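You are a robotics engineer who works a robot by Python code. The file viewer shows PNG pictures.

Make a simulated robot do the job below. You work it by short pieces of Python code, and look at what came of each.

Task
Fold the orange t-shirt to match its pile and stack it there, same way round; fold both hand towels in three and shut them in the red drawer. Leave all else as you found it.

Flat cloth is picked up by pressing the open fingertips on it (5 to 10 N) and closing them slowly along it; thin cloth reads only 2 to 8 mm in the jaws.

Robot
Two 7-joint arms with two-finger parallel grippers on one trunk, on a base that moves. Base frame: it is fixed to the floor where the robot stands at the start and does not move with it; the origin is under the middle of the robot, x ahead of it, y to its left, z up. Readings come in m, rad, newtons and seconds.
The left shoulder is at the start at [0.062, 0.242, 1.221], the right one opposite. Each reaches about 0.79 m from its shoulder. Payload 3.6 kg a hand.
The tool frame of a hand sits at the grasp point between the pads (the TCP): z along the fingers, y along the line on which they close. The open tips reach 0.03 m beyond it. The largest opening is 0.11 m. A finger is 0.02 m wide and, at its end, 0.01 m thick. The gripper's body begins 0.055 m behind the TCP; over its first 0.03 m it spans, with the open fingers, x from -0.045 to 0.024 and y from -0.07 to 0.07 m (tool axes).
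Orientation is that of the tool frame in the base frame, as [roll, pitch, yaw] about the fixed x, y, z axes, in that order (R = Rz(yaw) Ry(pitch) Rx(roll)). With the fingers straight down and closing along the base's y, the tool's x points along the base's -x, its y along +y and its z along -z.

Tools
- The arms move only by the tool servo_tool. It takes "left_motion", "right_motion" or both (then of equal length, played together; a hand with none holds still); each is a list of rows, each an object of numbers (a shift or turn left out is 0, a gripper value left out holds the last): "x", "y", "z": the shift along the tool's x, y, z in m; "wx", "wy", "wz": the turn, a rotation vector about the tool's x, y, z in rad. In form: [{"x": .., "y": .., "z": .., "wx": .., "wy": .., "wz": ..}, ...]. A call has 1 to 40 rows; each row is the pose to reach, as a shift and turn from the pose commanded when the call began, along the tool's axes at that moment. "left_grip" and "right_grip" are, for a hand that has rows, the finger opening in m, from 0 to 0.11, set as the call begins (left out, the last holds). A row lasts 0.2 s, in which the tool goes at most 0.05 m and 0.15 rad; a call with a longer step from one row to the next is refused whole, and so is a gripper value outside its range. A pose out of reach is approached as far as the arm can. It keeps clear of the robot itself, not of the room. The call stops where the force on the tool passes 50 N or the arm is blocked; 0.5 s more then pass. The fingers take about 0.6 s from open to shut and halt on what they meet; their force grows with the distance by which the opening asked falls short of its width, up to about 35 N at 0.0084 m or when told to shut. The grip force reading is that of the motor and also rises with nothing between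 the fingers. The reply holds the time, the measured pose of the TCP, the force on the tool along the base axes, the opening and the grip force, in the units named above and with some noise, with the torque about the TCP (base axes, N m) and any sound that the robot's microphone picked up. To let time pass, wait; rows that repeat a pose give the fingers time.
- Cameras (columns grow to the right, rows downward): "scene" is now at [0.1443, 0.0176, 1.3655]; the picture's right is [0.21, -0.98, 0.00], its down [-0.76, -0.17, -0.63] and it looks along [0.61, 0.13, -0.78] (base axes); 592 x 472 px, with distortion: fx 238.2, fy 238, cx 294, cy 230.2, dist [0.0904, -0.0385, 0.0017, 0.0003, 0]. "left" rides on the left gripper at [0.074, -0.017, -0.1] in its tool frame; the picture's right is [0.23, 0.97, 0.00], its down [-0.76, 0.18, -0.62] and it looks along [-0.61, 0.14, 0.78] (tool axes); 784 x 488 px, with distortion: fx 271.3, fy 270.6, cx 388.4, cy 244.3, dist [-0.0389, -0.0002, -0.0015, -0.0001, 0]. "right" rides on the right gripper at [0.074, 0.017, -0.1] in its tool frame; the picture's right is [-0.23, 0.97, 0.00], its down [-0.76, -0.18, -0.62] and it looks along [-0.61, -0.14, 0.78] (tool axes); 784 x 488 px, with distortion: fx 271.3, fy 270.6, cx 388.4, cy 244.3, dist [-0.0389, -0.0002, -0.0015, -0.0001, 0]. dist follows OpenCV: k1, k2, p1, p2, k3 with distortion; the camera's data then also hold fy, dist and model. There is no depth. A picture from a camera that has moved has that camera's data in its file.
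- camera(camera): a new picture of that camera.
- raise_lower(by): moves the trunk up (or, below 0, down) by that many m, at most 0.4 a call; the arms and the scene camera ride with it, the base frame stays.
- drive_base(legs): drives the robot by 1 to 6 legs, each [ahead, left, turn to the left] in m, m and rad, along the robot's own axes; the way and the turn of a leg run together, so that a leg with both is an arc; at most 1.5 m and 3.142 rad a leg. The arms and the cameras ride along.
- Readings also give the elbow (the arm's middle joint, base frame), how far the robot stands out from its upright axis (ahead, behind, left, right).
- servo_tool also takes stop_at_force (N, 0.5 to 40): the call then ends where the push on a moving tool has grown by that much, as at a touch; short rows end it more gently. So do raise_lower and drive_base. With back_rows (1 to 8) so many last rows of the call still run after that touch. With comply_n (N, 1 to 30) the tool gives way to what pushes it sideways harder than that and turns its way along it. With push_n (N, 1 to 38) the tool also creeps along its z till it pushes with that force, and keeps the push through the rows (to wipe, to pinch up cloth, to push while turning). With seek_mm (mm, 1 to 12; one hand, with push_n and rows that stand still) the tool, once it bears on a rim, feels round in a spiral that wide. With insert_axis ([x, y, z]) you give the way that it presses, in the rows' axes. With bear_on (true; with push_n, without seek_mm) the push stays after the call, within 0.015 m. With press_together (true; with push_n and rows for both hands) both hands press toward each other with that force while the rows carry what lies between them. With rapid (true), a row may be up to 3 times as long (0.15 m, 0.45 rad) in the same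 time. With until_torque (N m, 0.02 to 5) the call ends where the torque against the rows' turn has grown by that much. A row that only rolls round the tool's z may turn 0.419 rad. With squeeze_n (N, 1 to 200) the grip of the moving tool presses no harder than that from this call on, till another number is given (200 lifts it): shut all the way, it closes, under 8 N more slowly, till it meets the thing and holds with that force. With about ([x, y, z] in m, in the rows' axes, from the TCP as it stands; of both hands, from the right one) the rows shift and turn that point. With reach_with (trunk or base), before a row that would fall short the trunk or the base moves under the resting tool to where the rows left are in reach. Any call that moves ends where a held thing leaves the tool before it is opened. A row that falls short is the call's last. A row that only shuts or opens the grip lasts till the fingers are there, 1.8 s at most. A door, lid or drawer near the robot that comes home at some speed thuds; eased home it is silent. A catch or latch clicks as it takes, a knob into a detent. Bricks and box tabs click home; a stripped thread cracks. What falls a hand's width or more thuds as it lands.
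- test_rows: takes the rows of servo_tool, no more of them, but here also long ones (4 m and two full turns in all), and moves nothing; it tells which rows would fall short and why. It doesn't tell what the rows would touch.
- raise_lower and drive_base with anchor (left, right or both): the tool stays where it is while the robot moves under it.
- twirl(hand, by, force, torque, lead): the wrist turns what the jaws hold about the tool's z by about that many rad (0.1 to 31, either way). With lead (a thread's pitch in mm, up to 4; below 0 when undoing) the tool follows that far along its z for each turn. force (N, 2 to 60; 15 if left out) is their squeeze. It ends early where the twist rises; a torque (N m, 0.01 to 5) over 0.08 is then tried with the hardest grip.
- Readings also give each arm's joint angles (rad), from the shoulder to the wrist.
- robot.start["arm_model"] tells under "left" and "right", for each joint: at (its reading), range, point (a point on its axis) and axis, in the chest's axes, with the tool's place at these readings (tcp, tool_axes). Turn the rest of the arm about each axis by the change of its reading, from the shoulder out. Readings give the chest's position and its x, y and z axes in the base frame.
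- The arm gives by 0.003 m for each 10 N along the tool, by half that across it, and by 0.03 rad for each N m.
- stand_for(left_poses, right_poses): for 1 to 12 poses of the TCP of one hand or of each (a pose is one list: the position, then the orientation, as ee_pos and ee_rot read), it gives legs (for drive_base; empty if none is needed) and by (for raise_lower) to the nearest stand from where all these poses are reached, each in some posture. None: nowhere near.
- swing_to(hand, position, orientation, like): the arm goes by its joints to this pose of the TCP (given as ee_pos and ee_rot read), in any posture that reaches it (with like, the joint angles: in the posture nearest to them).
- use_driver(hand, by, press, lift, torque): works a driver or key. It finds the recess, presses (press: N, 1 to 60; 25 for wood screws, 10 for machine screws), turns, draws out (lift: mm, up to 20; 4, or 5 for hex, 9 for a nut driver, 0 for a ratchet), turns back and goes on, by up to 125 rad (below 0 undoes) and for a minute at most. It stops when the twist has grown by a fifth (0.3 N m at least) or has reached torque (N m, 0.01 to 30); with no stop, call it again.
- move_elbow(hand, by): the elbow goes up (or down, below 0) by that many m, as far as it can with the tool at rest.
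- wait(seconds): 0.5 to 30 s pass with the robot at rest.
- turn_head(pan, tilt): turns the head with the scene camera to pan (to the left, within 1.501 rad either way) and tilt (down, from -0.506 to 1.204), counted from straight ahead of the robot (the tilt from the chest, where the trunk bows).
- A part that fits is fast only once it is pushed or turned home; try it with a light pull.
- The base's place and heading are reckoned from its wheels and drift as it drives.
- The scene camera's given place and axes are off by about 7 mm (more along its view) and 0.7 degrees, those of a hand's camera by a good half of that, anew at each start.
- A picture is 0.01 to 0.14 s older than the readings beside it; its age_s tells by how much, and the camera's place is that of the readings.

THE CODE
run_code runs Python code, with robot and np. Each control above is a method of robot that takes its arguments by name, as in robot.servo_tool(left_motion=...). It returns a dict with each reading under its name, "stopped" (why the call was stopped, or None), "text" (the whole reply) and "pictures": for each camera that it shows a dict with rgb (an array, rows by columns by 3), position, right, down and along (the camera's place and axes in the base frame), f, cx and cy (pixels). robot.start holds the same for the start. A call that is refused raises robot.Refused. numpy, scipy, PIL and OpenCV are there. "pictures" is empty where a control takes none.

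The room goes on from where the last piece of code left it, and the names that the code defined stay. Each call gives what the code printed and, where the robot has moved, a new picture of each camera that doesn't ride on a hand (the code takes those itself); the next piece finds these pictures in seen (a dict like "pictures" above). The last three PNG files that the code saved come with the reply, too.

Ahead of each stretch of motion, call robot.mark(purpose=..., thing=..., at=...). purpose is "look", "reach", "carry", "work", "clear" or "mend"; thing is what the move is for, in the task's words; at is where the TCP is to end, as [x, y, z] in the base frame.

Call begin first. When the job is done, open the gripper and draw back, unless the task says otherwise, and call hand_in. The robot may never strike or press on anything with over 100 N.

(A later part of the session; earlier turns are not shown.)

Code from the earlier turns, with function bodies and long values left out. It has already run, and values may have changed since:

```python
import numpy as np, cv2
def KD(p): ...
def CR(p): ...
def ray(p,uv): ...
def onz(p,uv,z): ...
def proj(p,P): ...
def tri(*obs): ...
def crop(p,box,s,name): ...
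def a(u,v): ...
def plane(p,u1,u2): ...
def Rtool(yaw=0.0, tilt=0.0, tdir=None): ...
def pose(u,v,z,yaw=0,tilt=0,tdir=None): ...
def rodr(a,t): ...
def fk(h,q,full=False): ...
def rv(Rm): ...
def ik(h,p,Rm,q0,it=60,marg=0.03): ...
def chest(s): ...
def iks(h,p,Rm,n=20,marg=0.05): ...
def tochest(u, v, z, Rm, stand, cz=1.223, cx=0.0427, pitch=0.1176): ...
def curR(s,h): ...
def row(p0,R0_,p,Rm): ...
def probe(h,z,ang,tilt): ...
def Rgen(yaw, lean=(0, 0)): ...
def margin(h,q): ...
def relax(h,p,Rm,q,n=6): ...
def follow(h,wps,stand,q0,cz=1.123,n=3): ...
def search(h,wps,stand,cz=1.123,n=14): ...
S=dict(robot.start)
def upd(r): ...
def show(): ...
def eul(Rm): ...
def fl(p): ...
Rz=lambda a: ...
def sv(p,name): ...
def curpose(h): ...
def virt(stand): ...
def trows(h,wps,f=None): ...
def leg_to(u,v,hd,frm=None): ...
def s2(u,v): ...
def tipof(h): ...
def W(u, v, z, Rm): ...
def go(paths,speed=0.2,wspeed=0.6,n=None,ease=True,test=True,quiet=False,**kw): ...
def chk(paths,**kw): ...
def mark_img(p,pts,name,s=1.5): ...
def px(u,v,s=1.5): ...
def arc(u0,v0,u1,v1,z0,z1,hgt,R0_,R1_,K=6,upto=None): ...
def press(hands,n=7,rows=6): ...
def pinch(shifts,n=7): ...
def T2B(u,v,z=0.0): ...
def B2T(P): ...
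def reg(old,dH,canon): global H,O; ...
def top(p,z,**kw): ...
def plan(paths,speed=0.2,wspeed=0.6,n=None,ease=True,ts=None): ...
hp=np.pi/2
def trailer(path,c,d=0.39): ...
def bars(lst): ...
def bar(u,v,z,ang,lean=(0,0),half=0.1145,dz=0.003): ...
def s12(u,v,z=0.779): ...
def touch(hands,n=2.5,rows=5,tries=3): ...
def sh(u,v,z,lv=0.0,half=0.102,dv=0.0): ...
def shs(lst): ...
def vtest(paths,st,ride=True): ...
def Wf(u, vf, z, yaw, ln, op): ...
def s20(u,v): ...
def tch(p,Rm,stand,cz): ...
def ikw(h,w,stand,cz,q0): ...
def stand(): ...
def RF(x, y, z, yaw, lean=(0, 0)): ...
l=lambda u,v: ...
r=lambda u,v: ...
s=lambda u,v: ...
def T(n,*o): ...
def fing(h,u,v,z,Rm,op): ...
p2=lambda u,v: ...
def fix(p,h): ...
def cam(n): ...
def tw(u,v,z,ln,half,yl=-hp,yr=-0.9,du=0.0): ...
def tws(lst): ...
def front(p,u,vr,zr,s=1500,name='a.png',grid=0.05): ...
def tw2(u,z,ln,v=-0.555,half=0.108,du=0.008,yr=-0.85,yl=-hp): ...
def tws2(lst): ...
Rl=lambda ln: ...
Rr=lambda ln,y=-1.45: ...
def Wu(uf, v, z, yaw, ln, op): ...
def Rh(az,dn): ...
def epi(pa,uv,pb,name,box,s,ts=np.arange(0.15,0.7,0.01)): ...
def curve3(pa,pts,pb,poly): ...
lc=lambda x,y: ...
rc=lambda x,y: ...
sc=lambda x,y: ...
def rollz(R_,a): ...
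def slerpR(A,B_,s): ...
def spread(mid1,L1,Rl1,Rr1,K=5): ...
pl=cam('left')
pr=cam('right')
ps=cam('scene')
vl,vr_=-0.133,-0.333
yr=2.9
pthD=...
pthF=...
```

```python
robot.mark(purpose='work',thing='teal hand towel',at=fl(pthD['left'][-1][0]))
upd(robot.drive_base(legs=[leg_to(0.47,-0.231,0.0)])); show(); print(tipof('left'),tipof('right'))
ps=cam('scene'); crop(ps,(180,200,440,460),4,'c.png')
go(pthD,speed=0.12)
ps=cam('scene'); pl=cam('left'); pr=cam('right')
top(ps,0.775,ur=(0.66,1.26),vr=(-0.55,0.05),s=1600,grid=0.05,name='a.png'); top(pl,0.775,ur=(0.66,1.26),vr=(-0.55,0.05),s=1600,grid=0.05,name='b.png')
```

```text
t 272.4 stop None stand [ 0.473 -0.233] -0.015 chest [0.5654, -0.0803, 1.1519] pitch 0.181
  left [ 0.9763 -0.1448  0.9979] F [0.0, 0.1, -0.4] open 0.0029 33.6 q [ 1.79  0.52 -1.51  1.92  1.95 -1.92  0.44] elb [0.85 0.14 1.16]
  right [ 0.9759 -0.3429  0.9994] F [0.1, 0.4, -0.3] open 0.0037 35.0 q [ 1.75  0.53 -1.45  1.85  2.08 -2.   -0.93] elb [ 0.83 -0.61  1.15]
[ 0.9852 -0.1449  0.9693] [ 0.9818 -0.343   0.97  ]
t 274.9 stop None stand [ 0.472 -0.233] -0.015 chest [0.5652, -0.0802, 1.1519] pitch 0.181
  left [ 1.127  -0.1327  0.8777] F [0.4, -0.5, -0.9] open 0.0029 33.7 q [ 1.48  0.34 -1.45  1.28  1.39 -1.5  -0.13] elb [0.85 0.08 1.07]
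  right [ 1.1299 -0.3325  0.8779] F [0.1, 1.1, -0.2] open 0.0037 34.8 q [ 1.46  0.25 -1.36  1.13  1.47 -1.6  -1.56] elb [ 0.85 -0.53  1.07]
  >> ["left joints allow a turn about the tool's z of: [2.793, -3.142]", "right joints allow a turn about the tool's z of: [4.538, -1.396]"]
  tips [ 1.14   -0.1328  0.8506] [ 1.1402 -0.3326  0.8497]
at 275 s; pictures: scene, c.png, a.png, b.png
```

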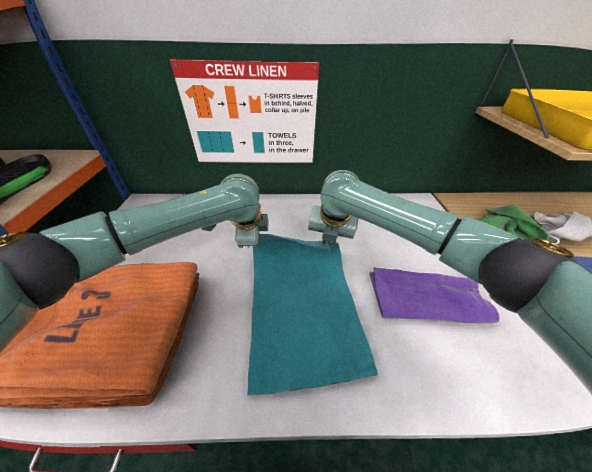

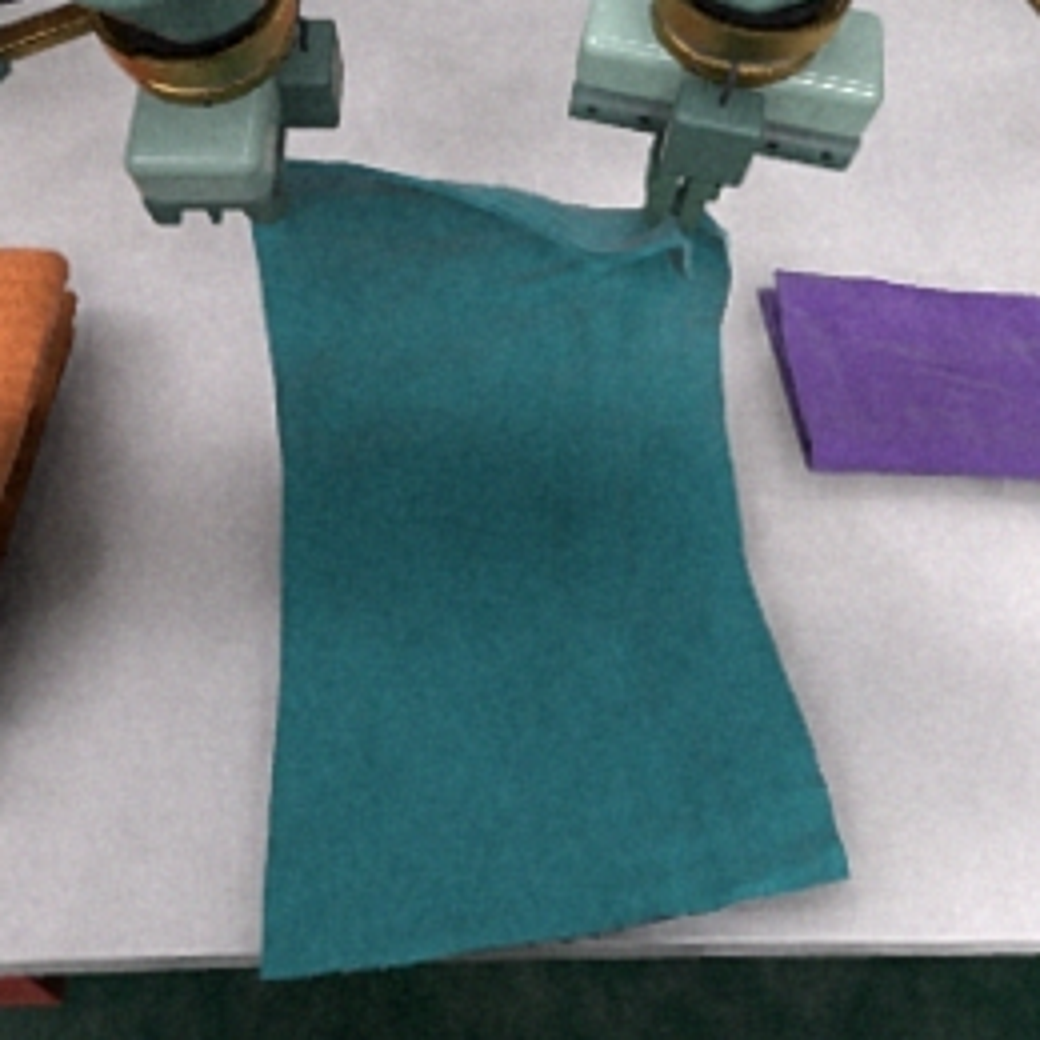

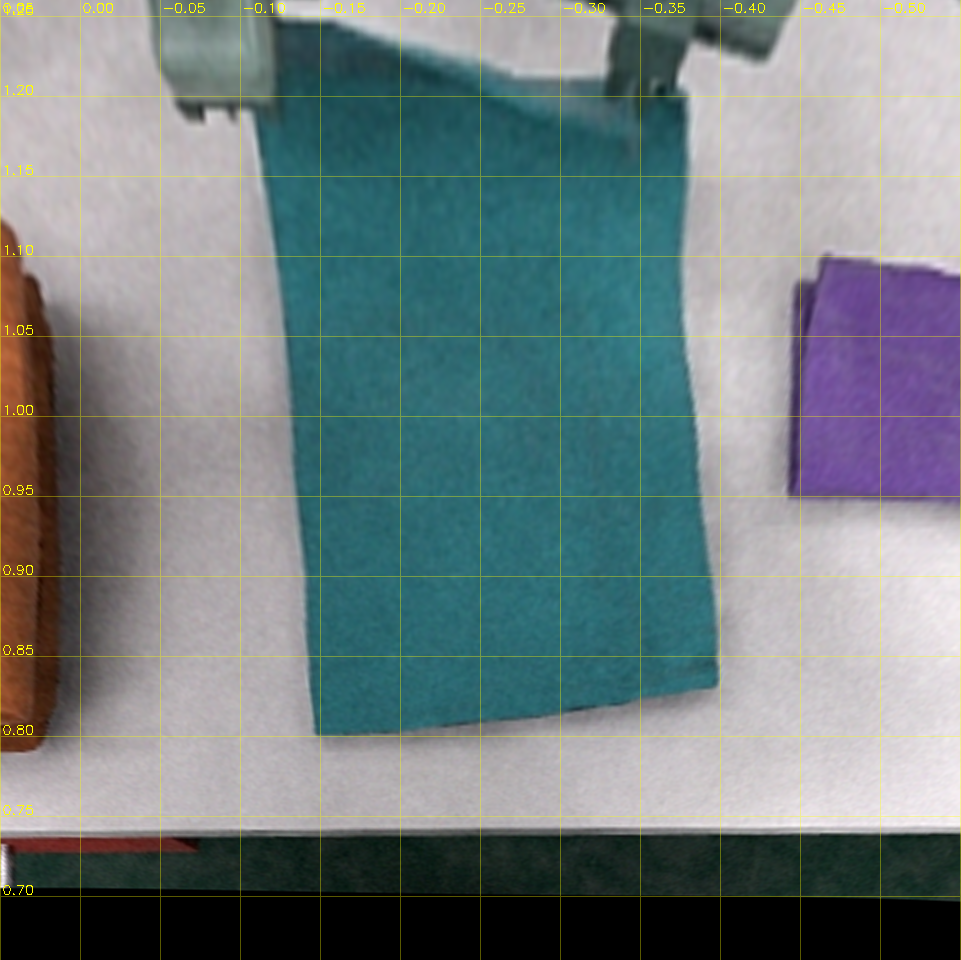

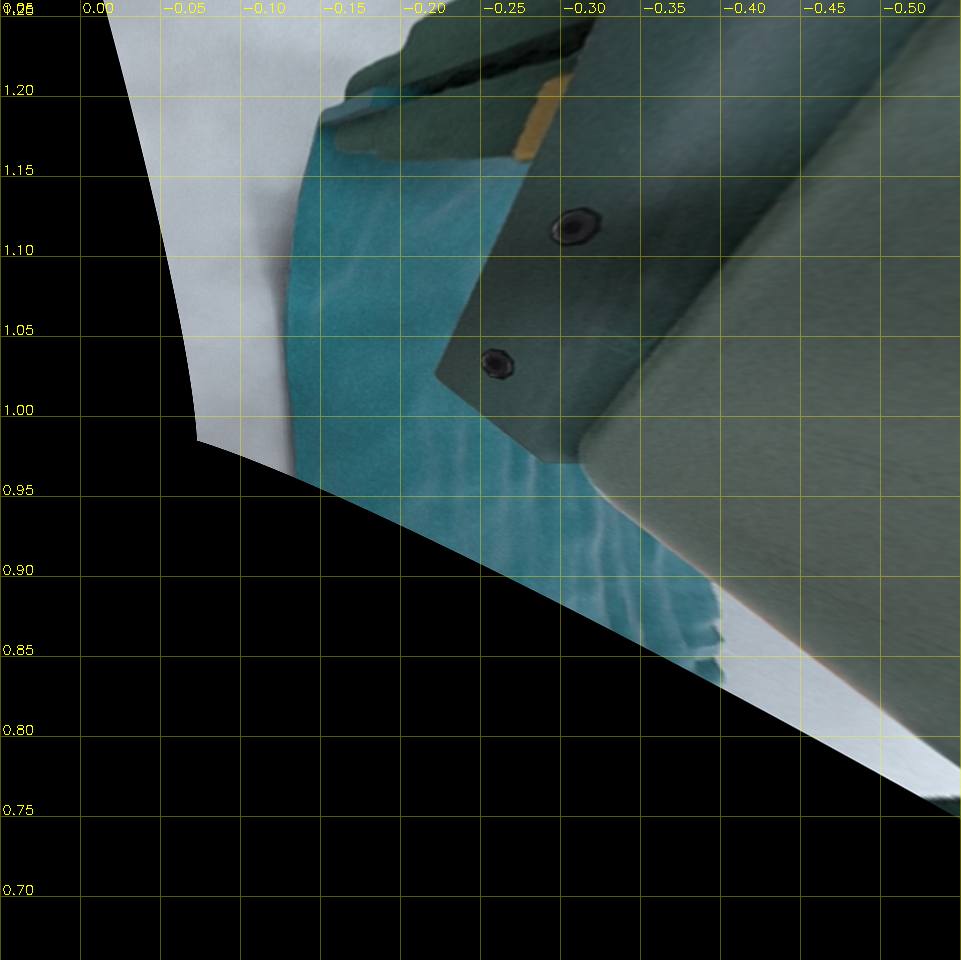

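```python
acc=np.mean([cam('scene')['rgb'].astype(float) for _ in range(6)],0)
q=dict(ps); q['rgb']=np.clip((acc/255)**0.7*255,0,255).astype(np.uint8)
crop(q,(240,330,400,410),9,'c.png'); sv(pr,'r.png'); sv(pl,'l.png')
```

```text
at 275 s; pictures: c.png, r.png, l.png
```

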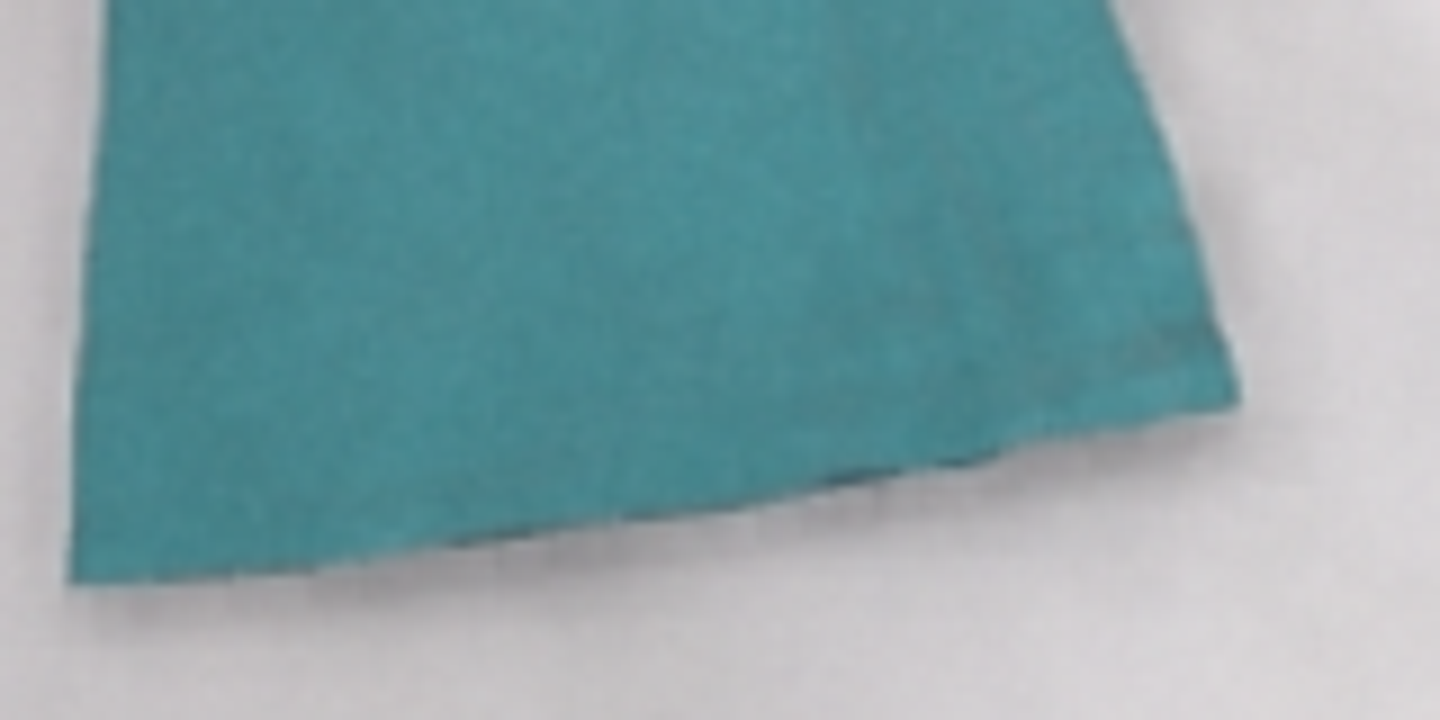

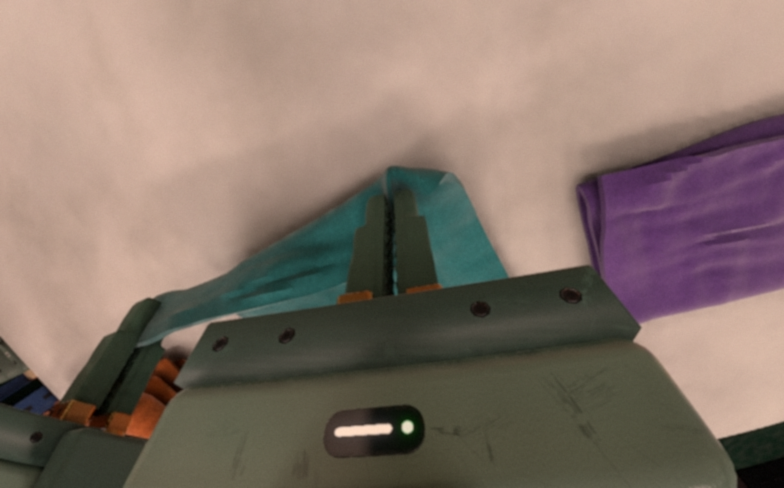

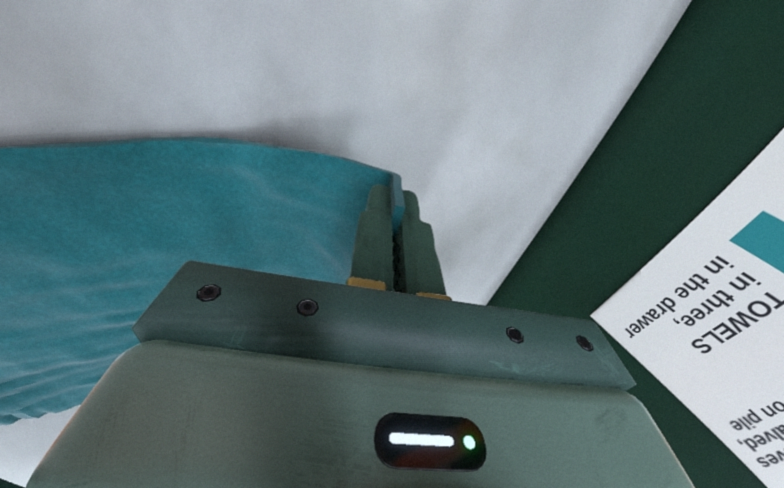

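```python
aT=0.096; eT=np.array([np.cos(aT),np.sin(aT)]); wT=np.array([np.sin(aT),-np.cos(aT)]); oT=np.array([0.801,-0.147])
def TW(s,w): return oT+s*eT+w*wT
def RT(yaw,ln): return Rgen(yaw+aT,tuple(ln*eT))
def WT(s,w,z,yaw,ln): return W(*TW(s,w),z,RT(yaw,ln))
pthF={'left':[WT(0.305,0.016,0.866,-hp,0.5),WT(0.255,0.015,0.866,-hp,0.6),WT(0.205,0.014,0.842,-hp,0.68),WT(0.172,0.014,0.797,-hp,0.72)],
      'right':[WT(0.295,0.216,0.862,2.9,0.4),WT(0.248,0.215,0.862,3.0,0.5),WT(0.20,0.214,0.838,3.08,0.58),WT(0.168,0.214,0.794,np.pi,0.62)]}
chk(pthF,speed=0.1)
robot.mark(purpose='work',thing='teal hand towel',at=fl(pthF['left'][-1][0]))
go(pthF,speed=0.1)
ps=cam('scene'); pl=cam('left'); pr=cam('right')
top(ps,0.78,ur=(0.72,1.18),vr=(-0.5,0.0),s=2000,grid=0.05,name='a.png'); sv(pl,'l.png'); sv(pr,'r.png')
```

```text
11 every row is in reach
t 277.7 stop None stand [ 0.472 -0.233] -0.015 chest [0.5651, -0.0804, 1.1517] pitch 0.181
  left [ 0.9536 -0.1476  0.8178] F [0.4, -0.2, -0.3] open 0.0029 33.4 q [ 1.29  0.48 -1.72  2.02  0.94 -1.91  0.82] elb [0.82 0.12 1.01]
  right [ 0.9704 -0.3459  0.8191] F [0.2, 1.9, -0.4] open 0.0035 34.9 q [ 1.22  0.62 -1.55  2.01  0.92 -1.61 -1.27] elb [ 0.78 -0.63  1.01]
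  >> ["left joints allow a turn about the tool's z of: [4.363, -3.491]", "right joints allow a turn about the tool's z of: [4.538, -2.269]"]
  tips [ 0.9733 -0.1456  0.7953] [ 0.9877 -0.3443  0.7947]
at 278 s; pictures: scene, a.png, l.png, r.png
```

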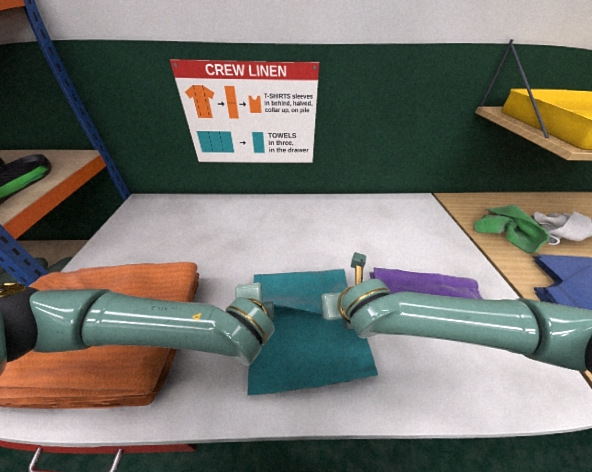

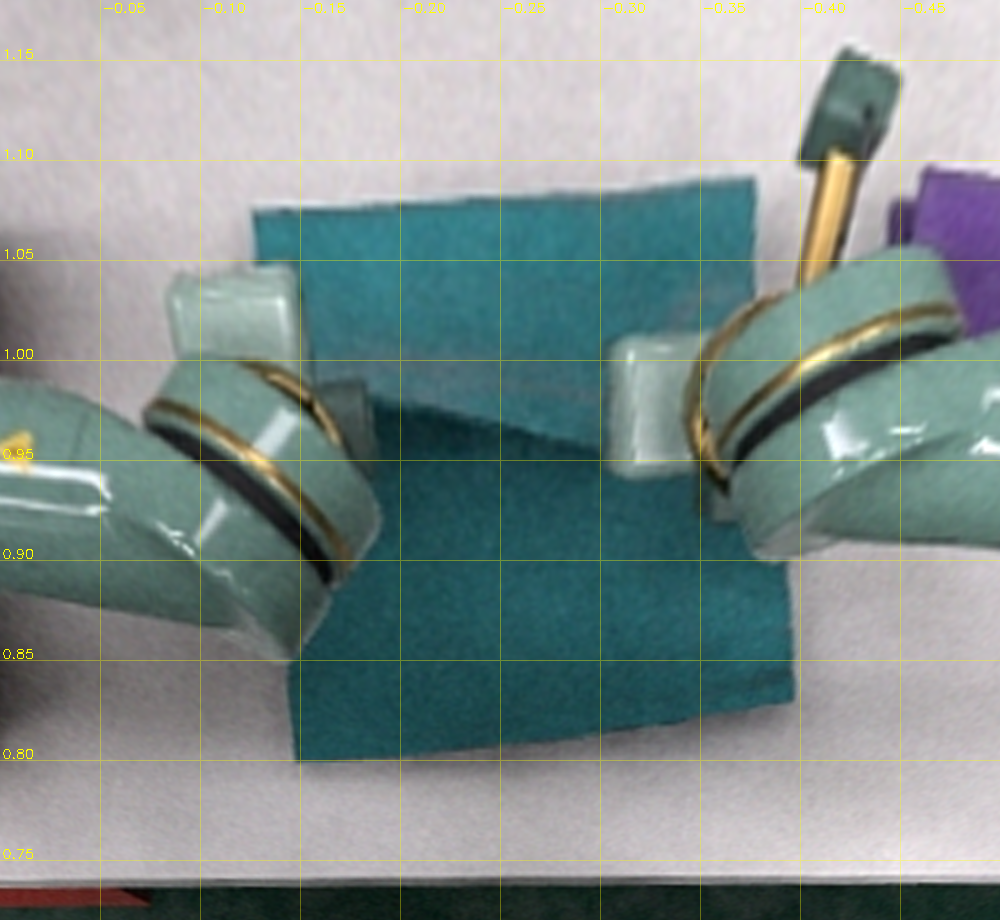

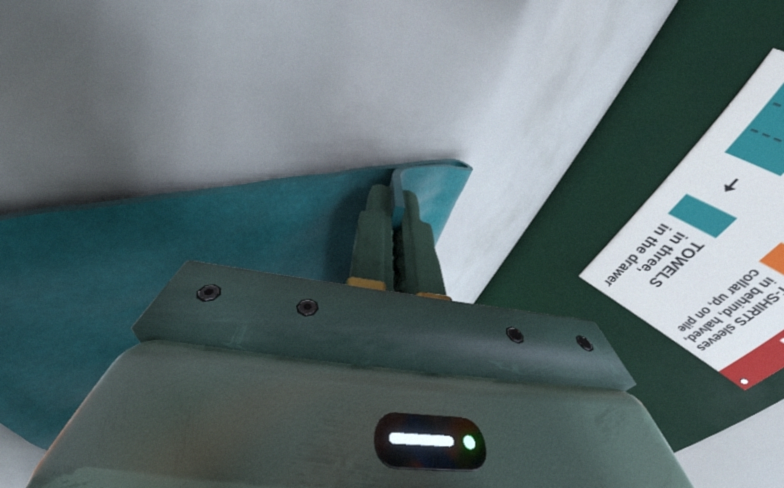

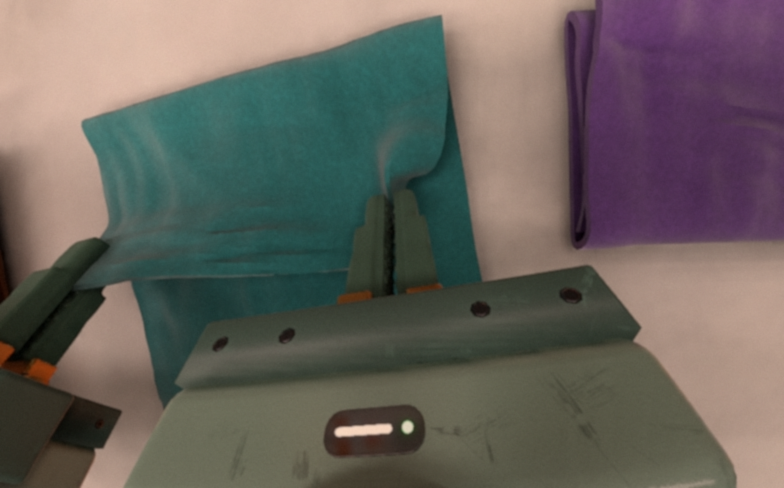

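```python
def ST(p,uv,z): 
    X=B2T(onz(p,[uv],z)[0]); d=X[:2]-oT; return np.round([d@eT,d@wT],3)
top(pr,0.785,ur=(0.86,1.14),vr=(-0.44,-0.08),s=3000,grid=0.02,name='a.png')
for uv in [(82,123),(441,16),(345,271),(250,276),(140,277)]: print(uv,ST(pr,uv,0.785),ST(pr,uv,0.795))
for uv in [(482,280),(160,400),(133,283)]: print('base',uv,ST(pr,uv,0.778))
print(ST(ps,(247.5,394.5),0.775),ST(ps,(377.5,375),0.777))
```

```text
(82, 123) [0.278 0.002] [0.27  0.016]
(441, 16) [0.272 0.261] [0.264 0.259]
(345, 271) [0.139 0.178] [0.14  0.182]
(250, 276) [0.146 0.114] [0.147 0.122]
(140, 277) [0.16  0.027] [0.159 0.04 ]
base (482, 280) [0.119 0.258]
base (160, 400) [0.064 0.009]
base (133, 283) [0.156 0.01 ]
[-0.     0.001] [0.005 0.252]
at 278 s; pictures: a.png
```

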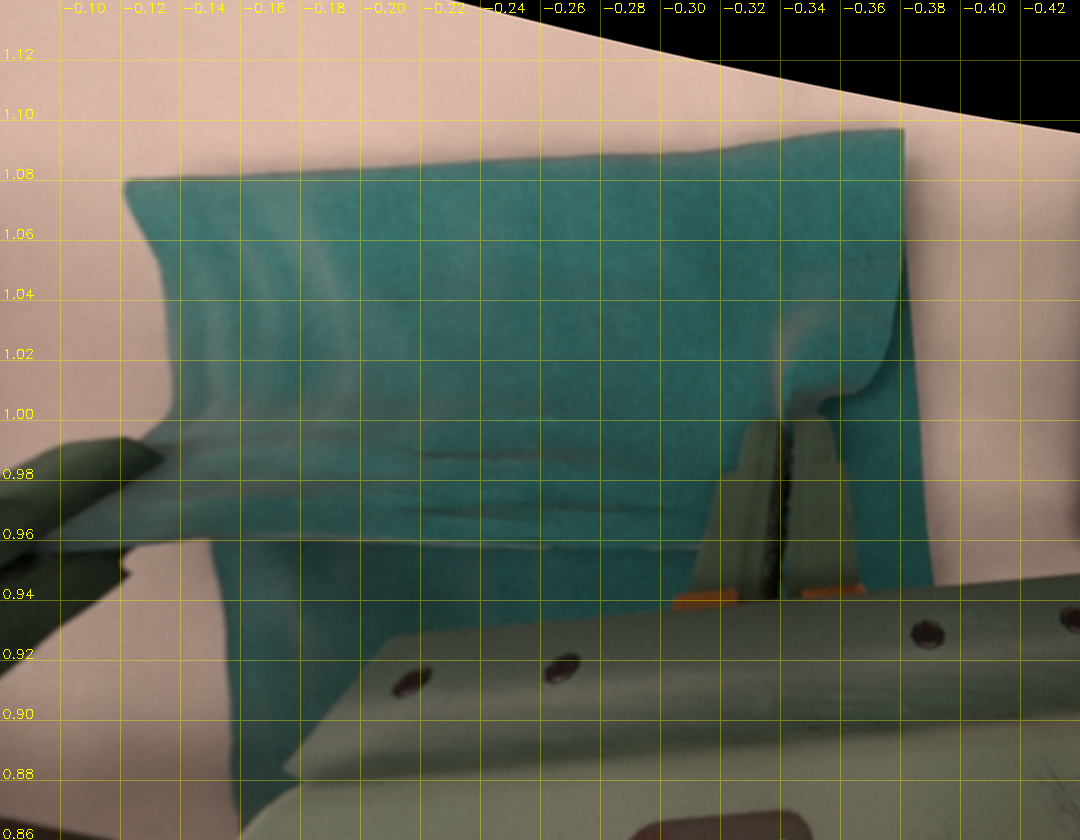

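```python
sL,wL,sR,wR=0.034,0.030,0.040,0.224
p1={'left':[WT(0.172,0.014,0.794,-hp,0.72)],'right':[WT(0.173,0.214,0.789,np.pi,0.62)]}
p2={'left':[WT(0.15,0.010,0.812,-hp,0.72),WT(0.115,0.010,0.845,-hp,0.55),WT(0.05,wL-0.005,0.84,-hp,0.1),WT(sL,wL,0.815,-hp,0)],
    'right':[WT(0.168,0.214,0.815,np.pi,0.6),WT(0.13,0.216,0.85,2.7,0.45),WT(0.06,wR,0.845,1.85,0.1),WT(sR,wR,0.815,hp,0)]}
chk({h:p1[h]+p2[h]+[WT(*((sL,wL) if h=='left' else (sR,wR)),0.775,-hp if h=='left' else hp,0)] for h in p1},speed=0.15)
robot.mark(purpose='clear',thing='teal hand towel',at=fl(p2['left'][0][0]))
go(p1,n=1,quiet=True)
upd(robot.servo_tool(left_motion=[{'z':0}],right_motion=[{'z':0}],left_grip=0.018,right_grip=0.044)); show()
pl=cam('left'); pr=cam('right'); sv(pl,'l.png'); sv(pr,'r.png')
```

```text
19 every row is in reach
t 278.9 stop None stand [ 0.472 -0.233] -0.015 chest [0.5651, -0.0803, 1.1517] pitch 0.181
  left [ 0.9543 -0.1465  0.8168] F [-0.2, 0.7, -0.5] open 0.0178 0.1 q [ 1.29  0.48 -1.73  2.01  0.94 -1.9   0.82] elb [0.82 0.13 1.01]
  right [ 0.9771 -0.345   0.8131] F [0.5, 0.6, -0.1] open 0.0436 0.0 q [ 1.21  0.61 -1.55  1.97  0.9  -1.58 -1.3 ] elb [ 0.78 -0.63  1.01]
  >> ["left joints allow a turn about the tool's z of: [4.363, -3.491]", "right joints allow a turn about the tool's z of: [4.538, -2.269]"]
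at 279 s; pictures: scene, l.png, r.png
```

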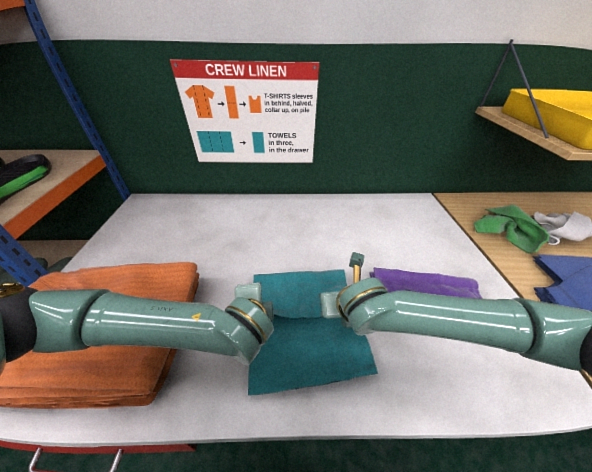

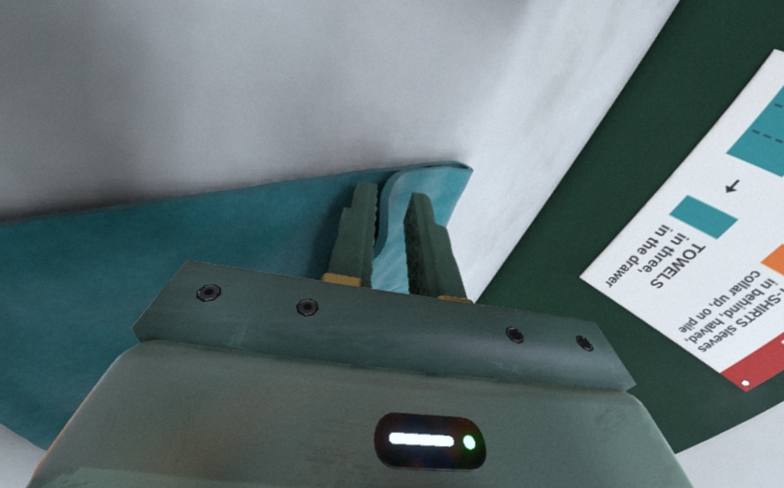

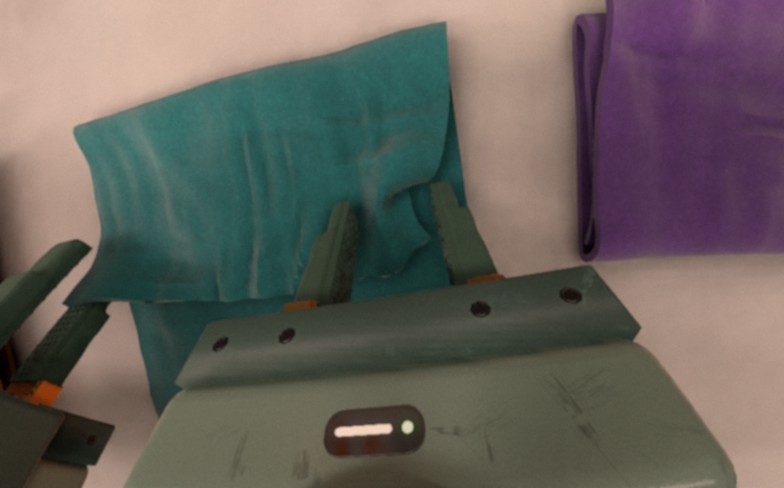

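```python
def avg(n,k=5,g=0.7):
    P=[cam(n) for _ in range(k)]; q=dict(P[-1]); a=np.mean([p['rgb'].astype(float) for p in P],0)
    q['rgb']=np.clip((a/255)**g*255,0,255).astype(np.uint8); return q
q=avg('right'); crop(q,(310,120,500,310),6,'r.png')
```

```text
at 279 s; pictures: r.png
```

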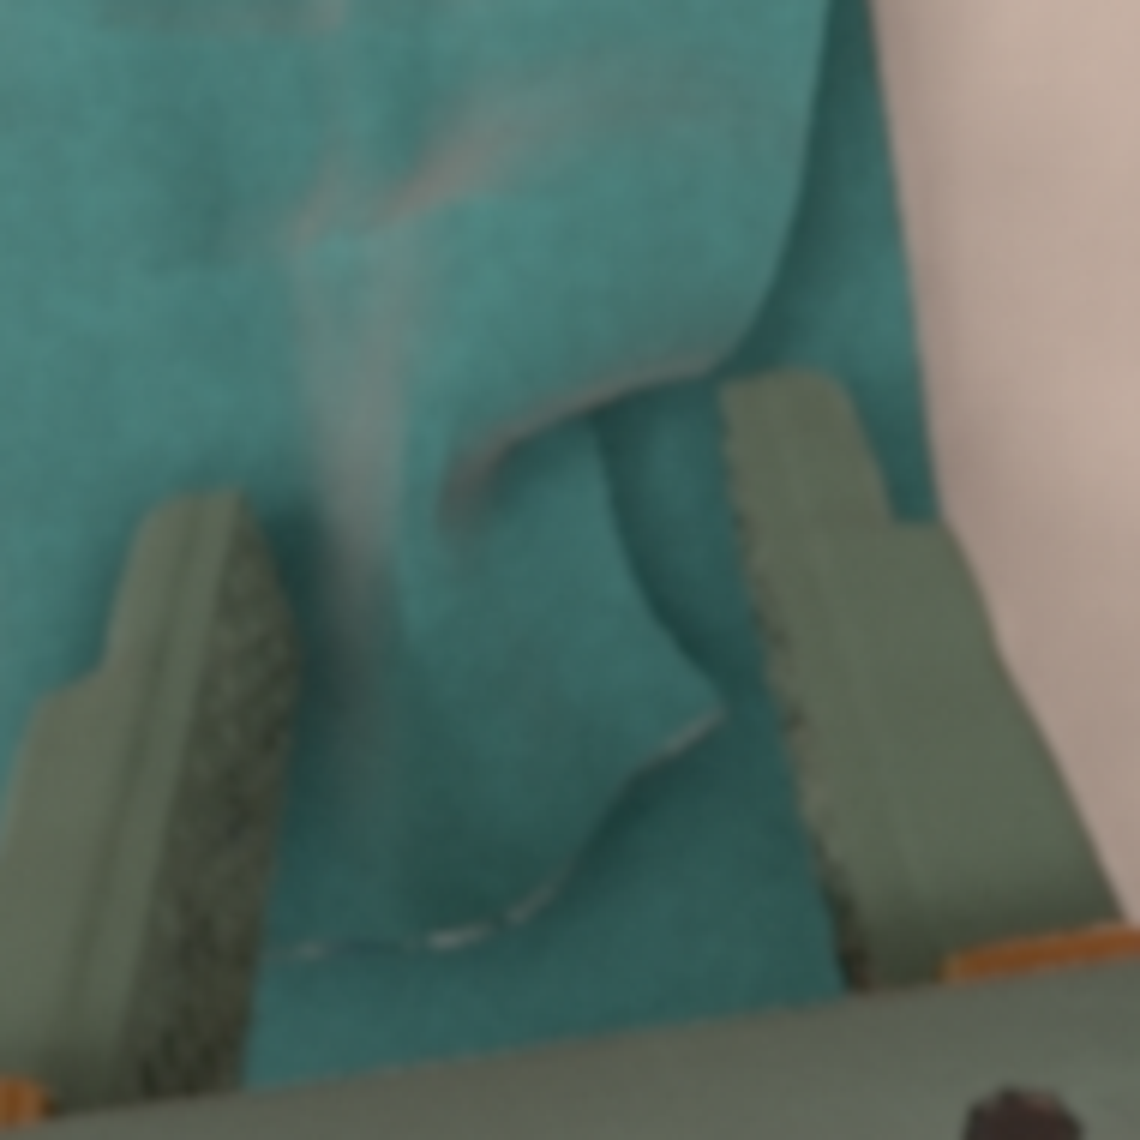

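```python
robot.mark(purpose='clear',thing='teal hand towel',at=fl(p2['left'][0][0]))
go({h:p2[h][:1] for h in p2},speed=0.1,quiet=True)
robot.mark(purpose='reach',thing='teal hand towel',at=fl(WT(sL,wL,0.775,-hp,0)[0]))
go({h:p2[h][1:] for h in p2},speed=0.15,wspeed=0.65,left_grip=0.044)
ps=cam('scene'); pl=cam('left'); pr=cam('right')
top(ps,0.778,ur=(0.72,1.18),vr=(-0.5,0.0),s=2000,grid=0.05,name='a.png')
def fpts(s,w): return [(*TW(s+k*0.027,w+j*0.009),0.776) for k in (-1,1) for j in (-1,1)]
mark_img(pl,fpts(sL,wL),'l.png'); mark_img(pr,fpts(sR,wR),'r.png')
```

```text
t 283.6 stop None stand [ 0.472 -0.233] -0.015 chest [0.5651, -0.0803, 1.1519] pitch 0.181
  left [ 0.8376 -0.1731  0.8454] F [0.1, 0.2, -0.2] open 0.044 0.1 q [ 1.34  0.45 -1.54  2.09  1.84 -1.99  0.81] elb [0.83 0.12 1.03]
  right [ 0.8632 -0.3663  0.844 ] F [0.0, 0.4, -0.1] open 0.0436 0.0 q [ 1.36  0.67 -1.52  2.11  1.81 -1.9   0.37] elb [ 0.79 -0.65  1.05]
  >> ["left joints allow a turn about the tool's z of: [4.189, -2.269]", "right joints allow a turn about the tool's z of: [2.618, -3.491]"]
  tips [ 0.8374 -0.1729  0.8154] [ 0.8632 -0.3665  0.814 ]
at 284 s; pictures: scene, a.png, l.png, r.png
```

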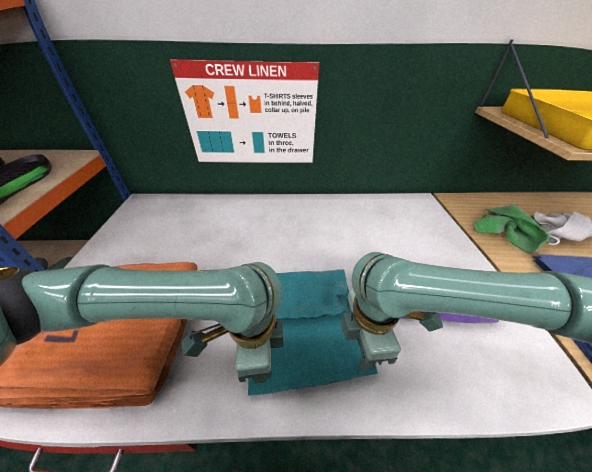

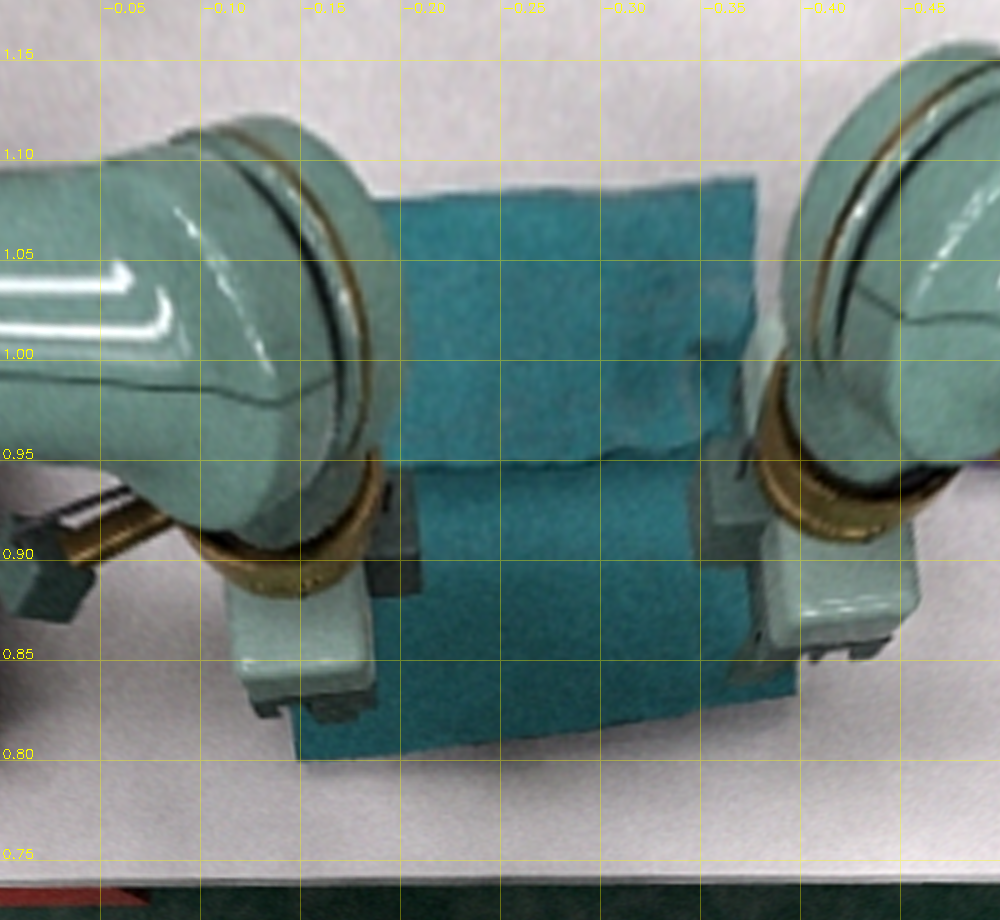

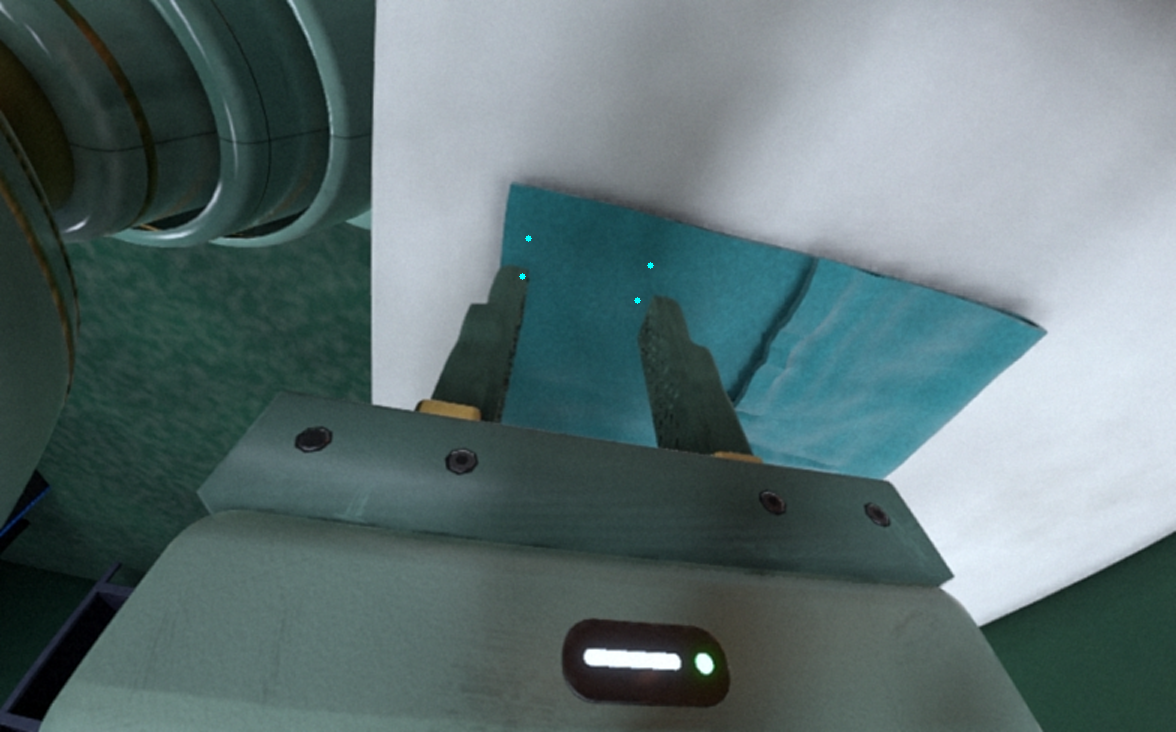

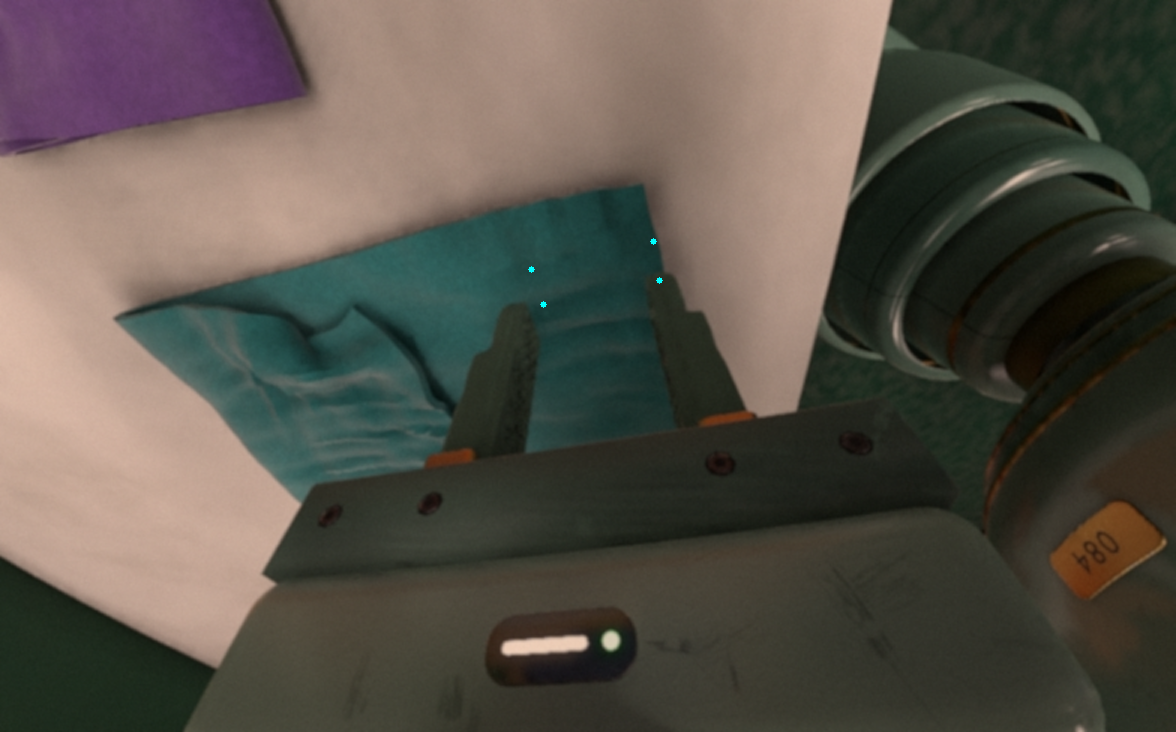

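```python
for nm,uv in [('tail',(512,184)),('tail edge',(502,265)),('flap',(816,258)),('fold',(1045,332))]: print('L',nm,ST(pl,(uv[0]/1.5,uv[1]/1.5),0.775 if 'tail' in nm else 0.779))
for nm,uv in [('tail',(643,184)),('tail edge',(662,270)),('flap',(355,307)),('flap2',(447,408)),('fold',(116,319))]: print('R',nm,ST(pr,(uv[0]/1.5,uv[1]/1.5),0.780 if 'tail' in nm else 0.786))
```

```text
L tail [-0.002  0.001]
L tail edge [-0.002  0.036]
L flap [0.13 0.  ]
L fold [0.269 0.007]
R tail [0.014 0.258]
R tail edge [0.011 0.221]
R flap [0.146 0.238]
R flap2 [0.133 0.172]
R fold [0.264 0.261]
at 284 s; pictures: none, as the robot has not moved
```

```python
sL,wL,sR,wR=0.034,0.028,0.048,0.228
go({'left':[WT(sL,wL,0.7765,-hp,0)],'right':[WT(sR,wR,0.7805,hp,0)]},speed=0.08,quiet=True)
press(['left','right'],n=7)
robot.mark(purpose='work',thing='teal hand towel',at=fl(S['left_ee_pos']))
pinch({'left':0.016,'right':-0.016})
pl=cam('left'); pr=cam('right'); crop(pl,(250,80,650,330),3,'l.png'); crop(pr,(130,80,530,330),3,'r.png')
```

```text
t 286.1 stop None stand [ 0.472 -0.233] -0.015 chest [0.5644, -0.0804, 1.1519] pitch 0.18
  left [ 0.8376 -0.1723  0.802 ] F [-0.5, 0.4, 7.0] open 0.044 0.1 q [ 1.22  0.44 -1.54  2.02  1.68 -1.95  0.74] elb [0.81 0.12 1.  ]
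  right [ 0.8704 -0.3695  0.8074] F [1.4, -0.1, 6.6] open 0.0436 0.0 q [ 1.26  0.66 -1.52  2.04  1.68 -1.83  0.27] elb [ 0.78 -0.64  1.03]
  >> ["left joints allow a turn about the tool's z of: [3.665, -2.269]", "right joints allow a turn about the tool's z of: [2.618, -3.316]"]
  tips [ 0.8377 -0.1722  0.772 ] [ 0.8706 -0.3695  0.7774]
t 287.8 stop None stand [ 0.472 -0.233] -0.015 chest [0.564, -0.0807, 1.152] pitch 0.18
  left [ 0.8523 -0.1707  0.8022] F [-1.4, -1.2, 6.4] open 0.004 35.2 q [ 1.22  0.45 -1.52  1.98  1.68 -1.93  0.68] elb [0.82 0.12 1.  ]
  right [ 0.885  -0.3676  0.8071] F [-0.7, -1.4, 8.9] open 0.004 34.4 q [ 1.27  0.64 -1.51  1.97  1.7  -1.83  0.22] elb [ 0.79 -0.64  1.03]
  >> ["left joints allow a turn about the tool's z of: [3.665, -2.269]", "right joints allow a turn about the tool's z of: [2.793, -3.142]"]
  tips [ 0.8525 -0.1708  0.7722] [ 0.885  -0.3675  0.7771]
at 288 s; pictures: scene, l.png, r.png
```

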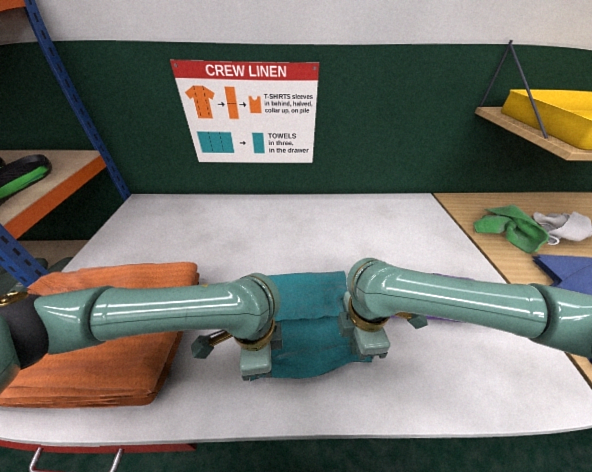

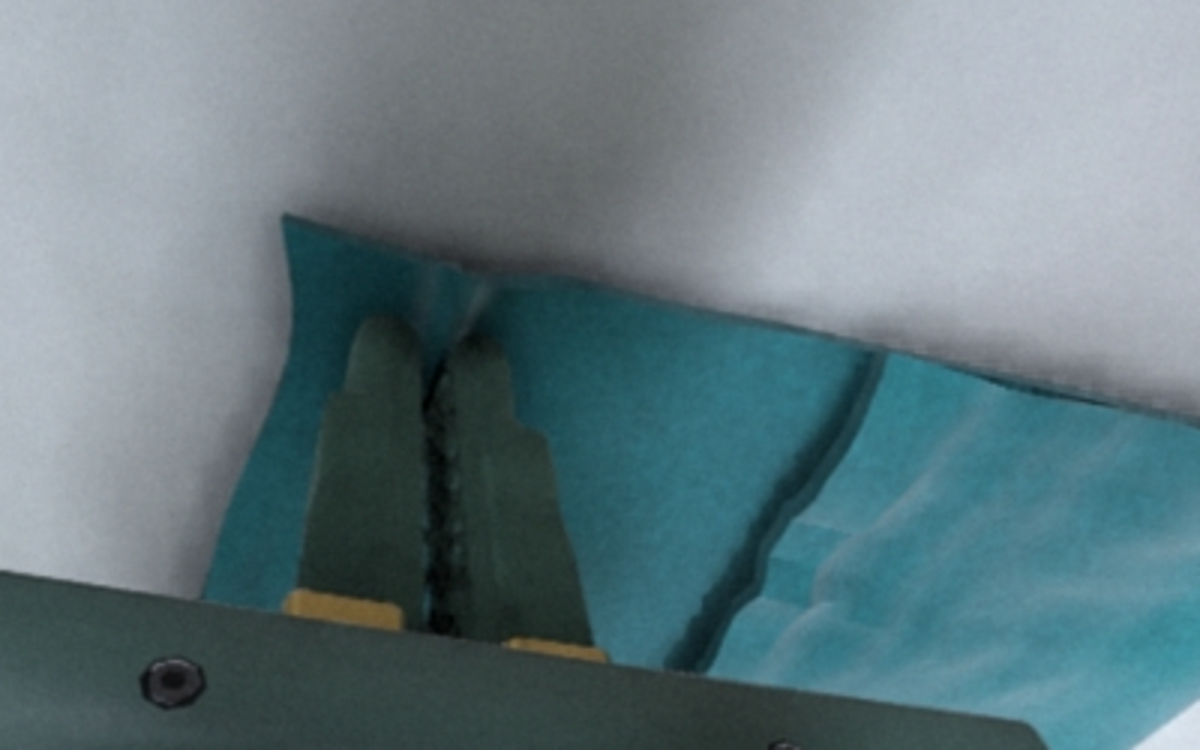

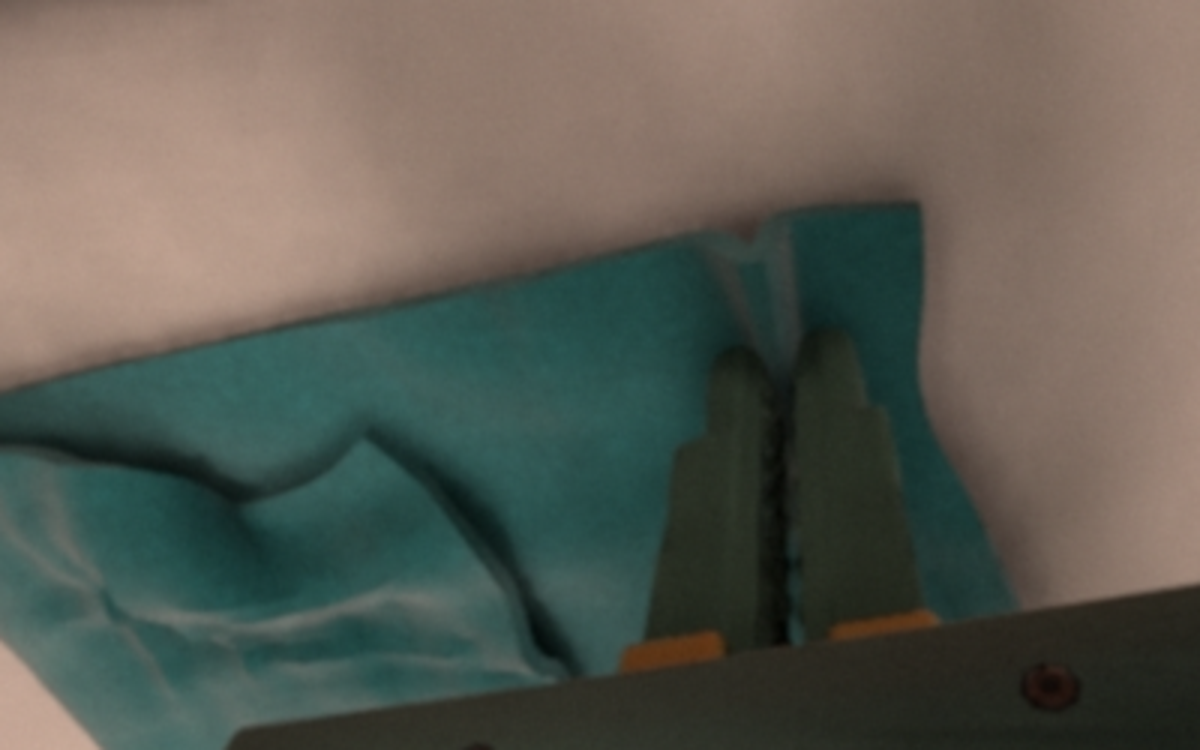

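```python
def farc(s0,s1,w,z0,z1,hg,yaw,l1,K=5):
    out=[]
    for k in range(1,K+1):
        a=np.pi*k/K; f=(1-np.cos(a))/2
        out.append(WT(s0+(s1-s0)*f,w,z0+(z1-z0)*f+hg*np.sin(a),yaw,l1*k/K))
    return out
for l1 in (-0.5,-0.35,-0.2):
    pthG={'left':farc(0.049,0.207,0.027,0.775,0.795,0.066,-hp,l1),'right':farc(0.063,0.200,0.229,0.780,0.801,0.058,hp,l1)}
    chk(pthG,speed=0.1)
```

```text
12 right hand would fall short: row 12 (row 12: the arm is stretched; short by 0.007 m and 0.017 rad; the last pose is in reach with the trunk moved by -0.1 m; with reach_with the robot looks for a place from which the rows are in reach)
12 every row is in reach
12 every row is in reach
at 288 s; pictures: scene
```

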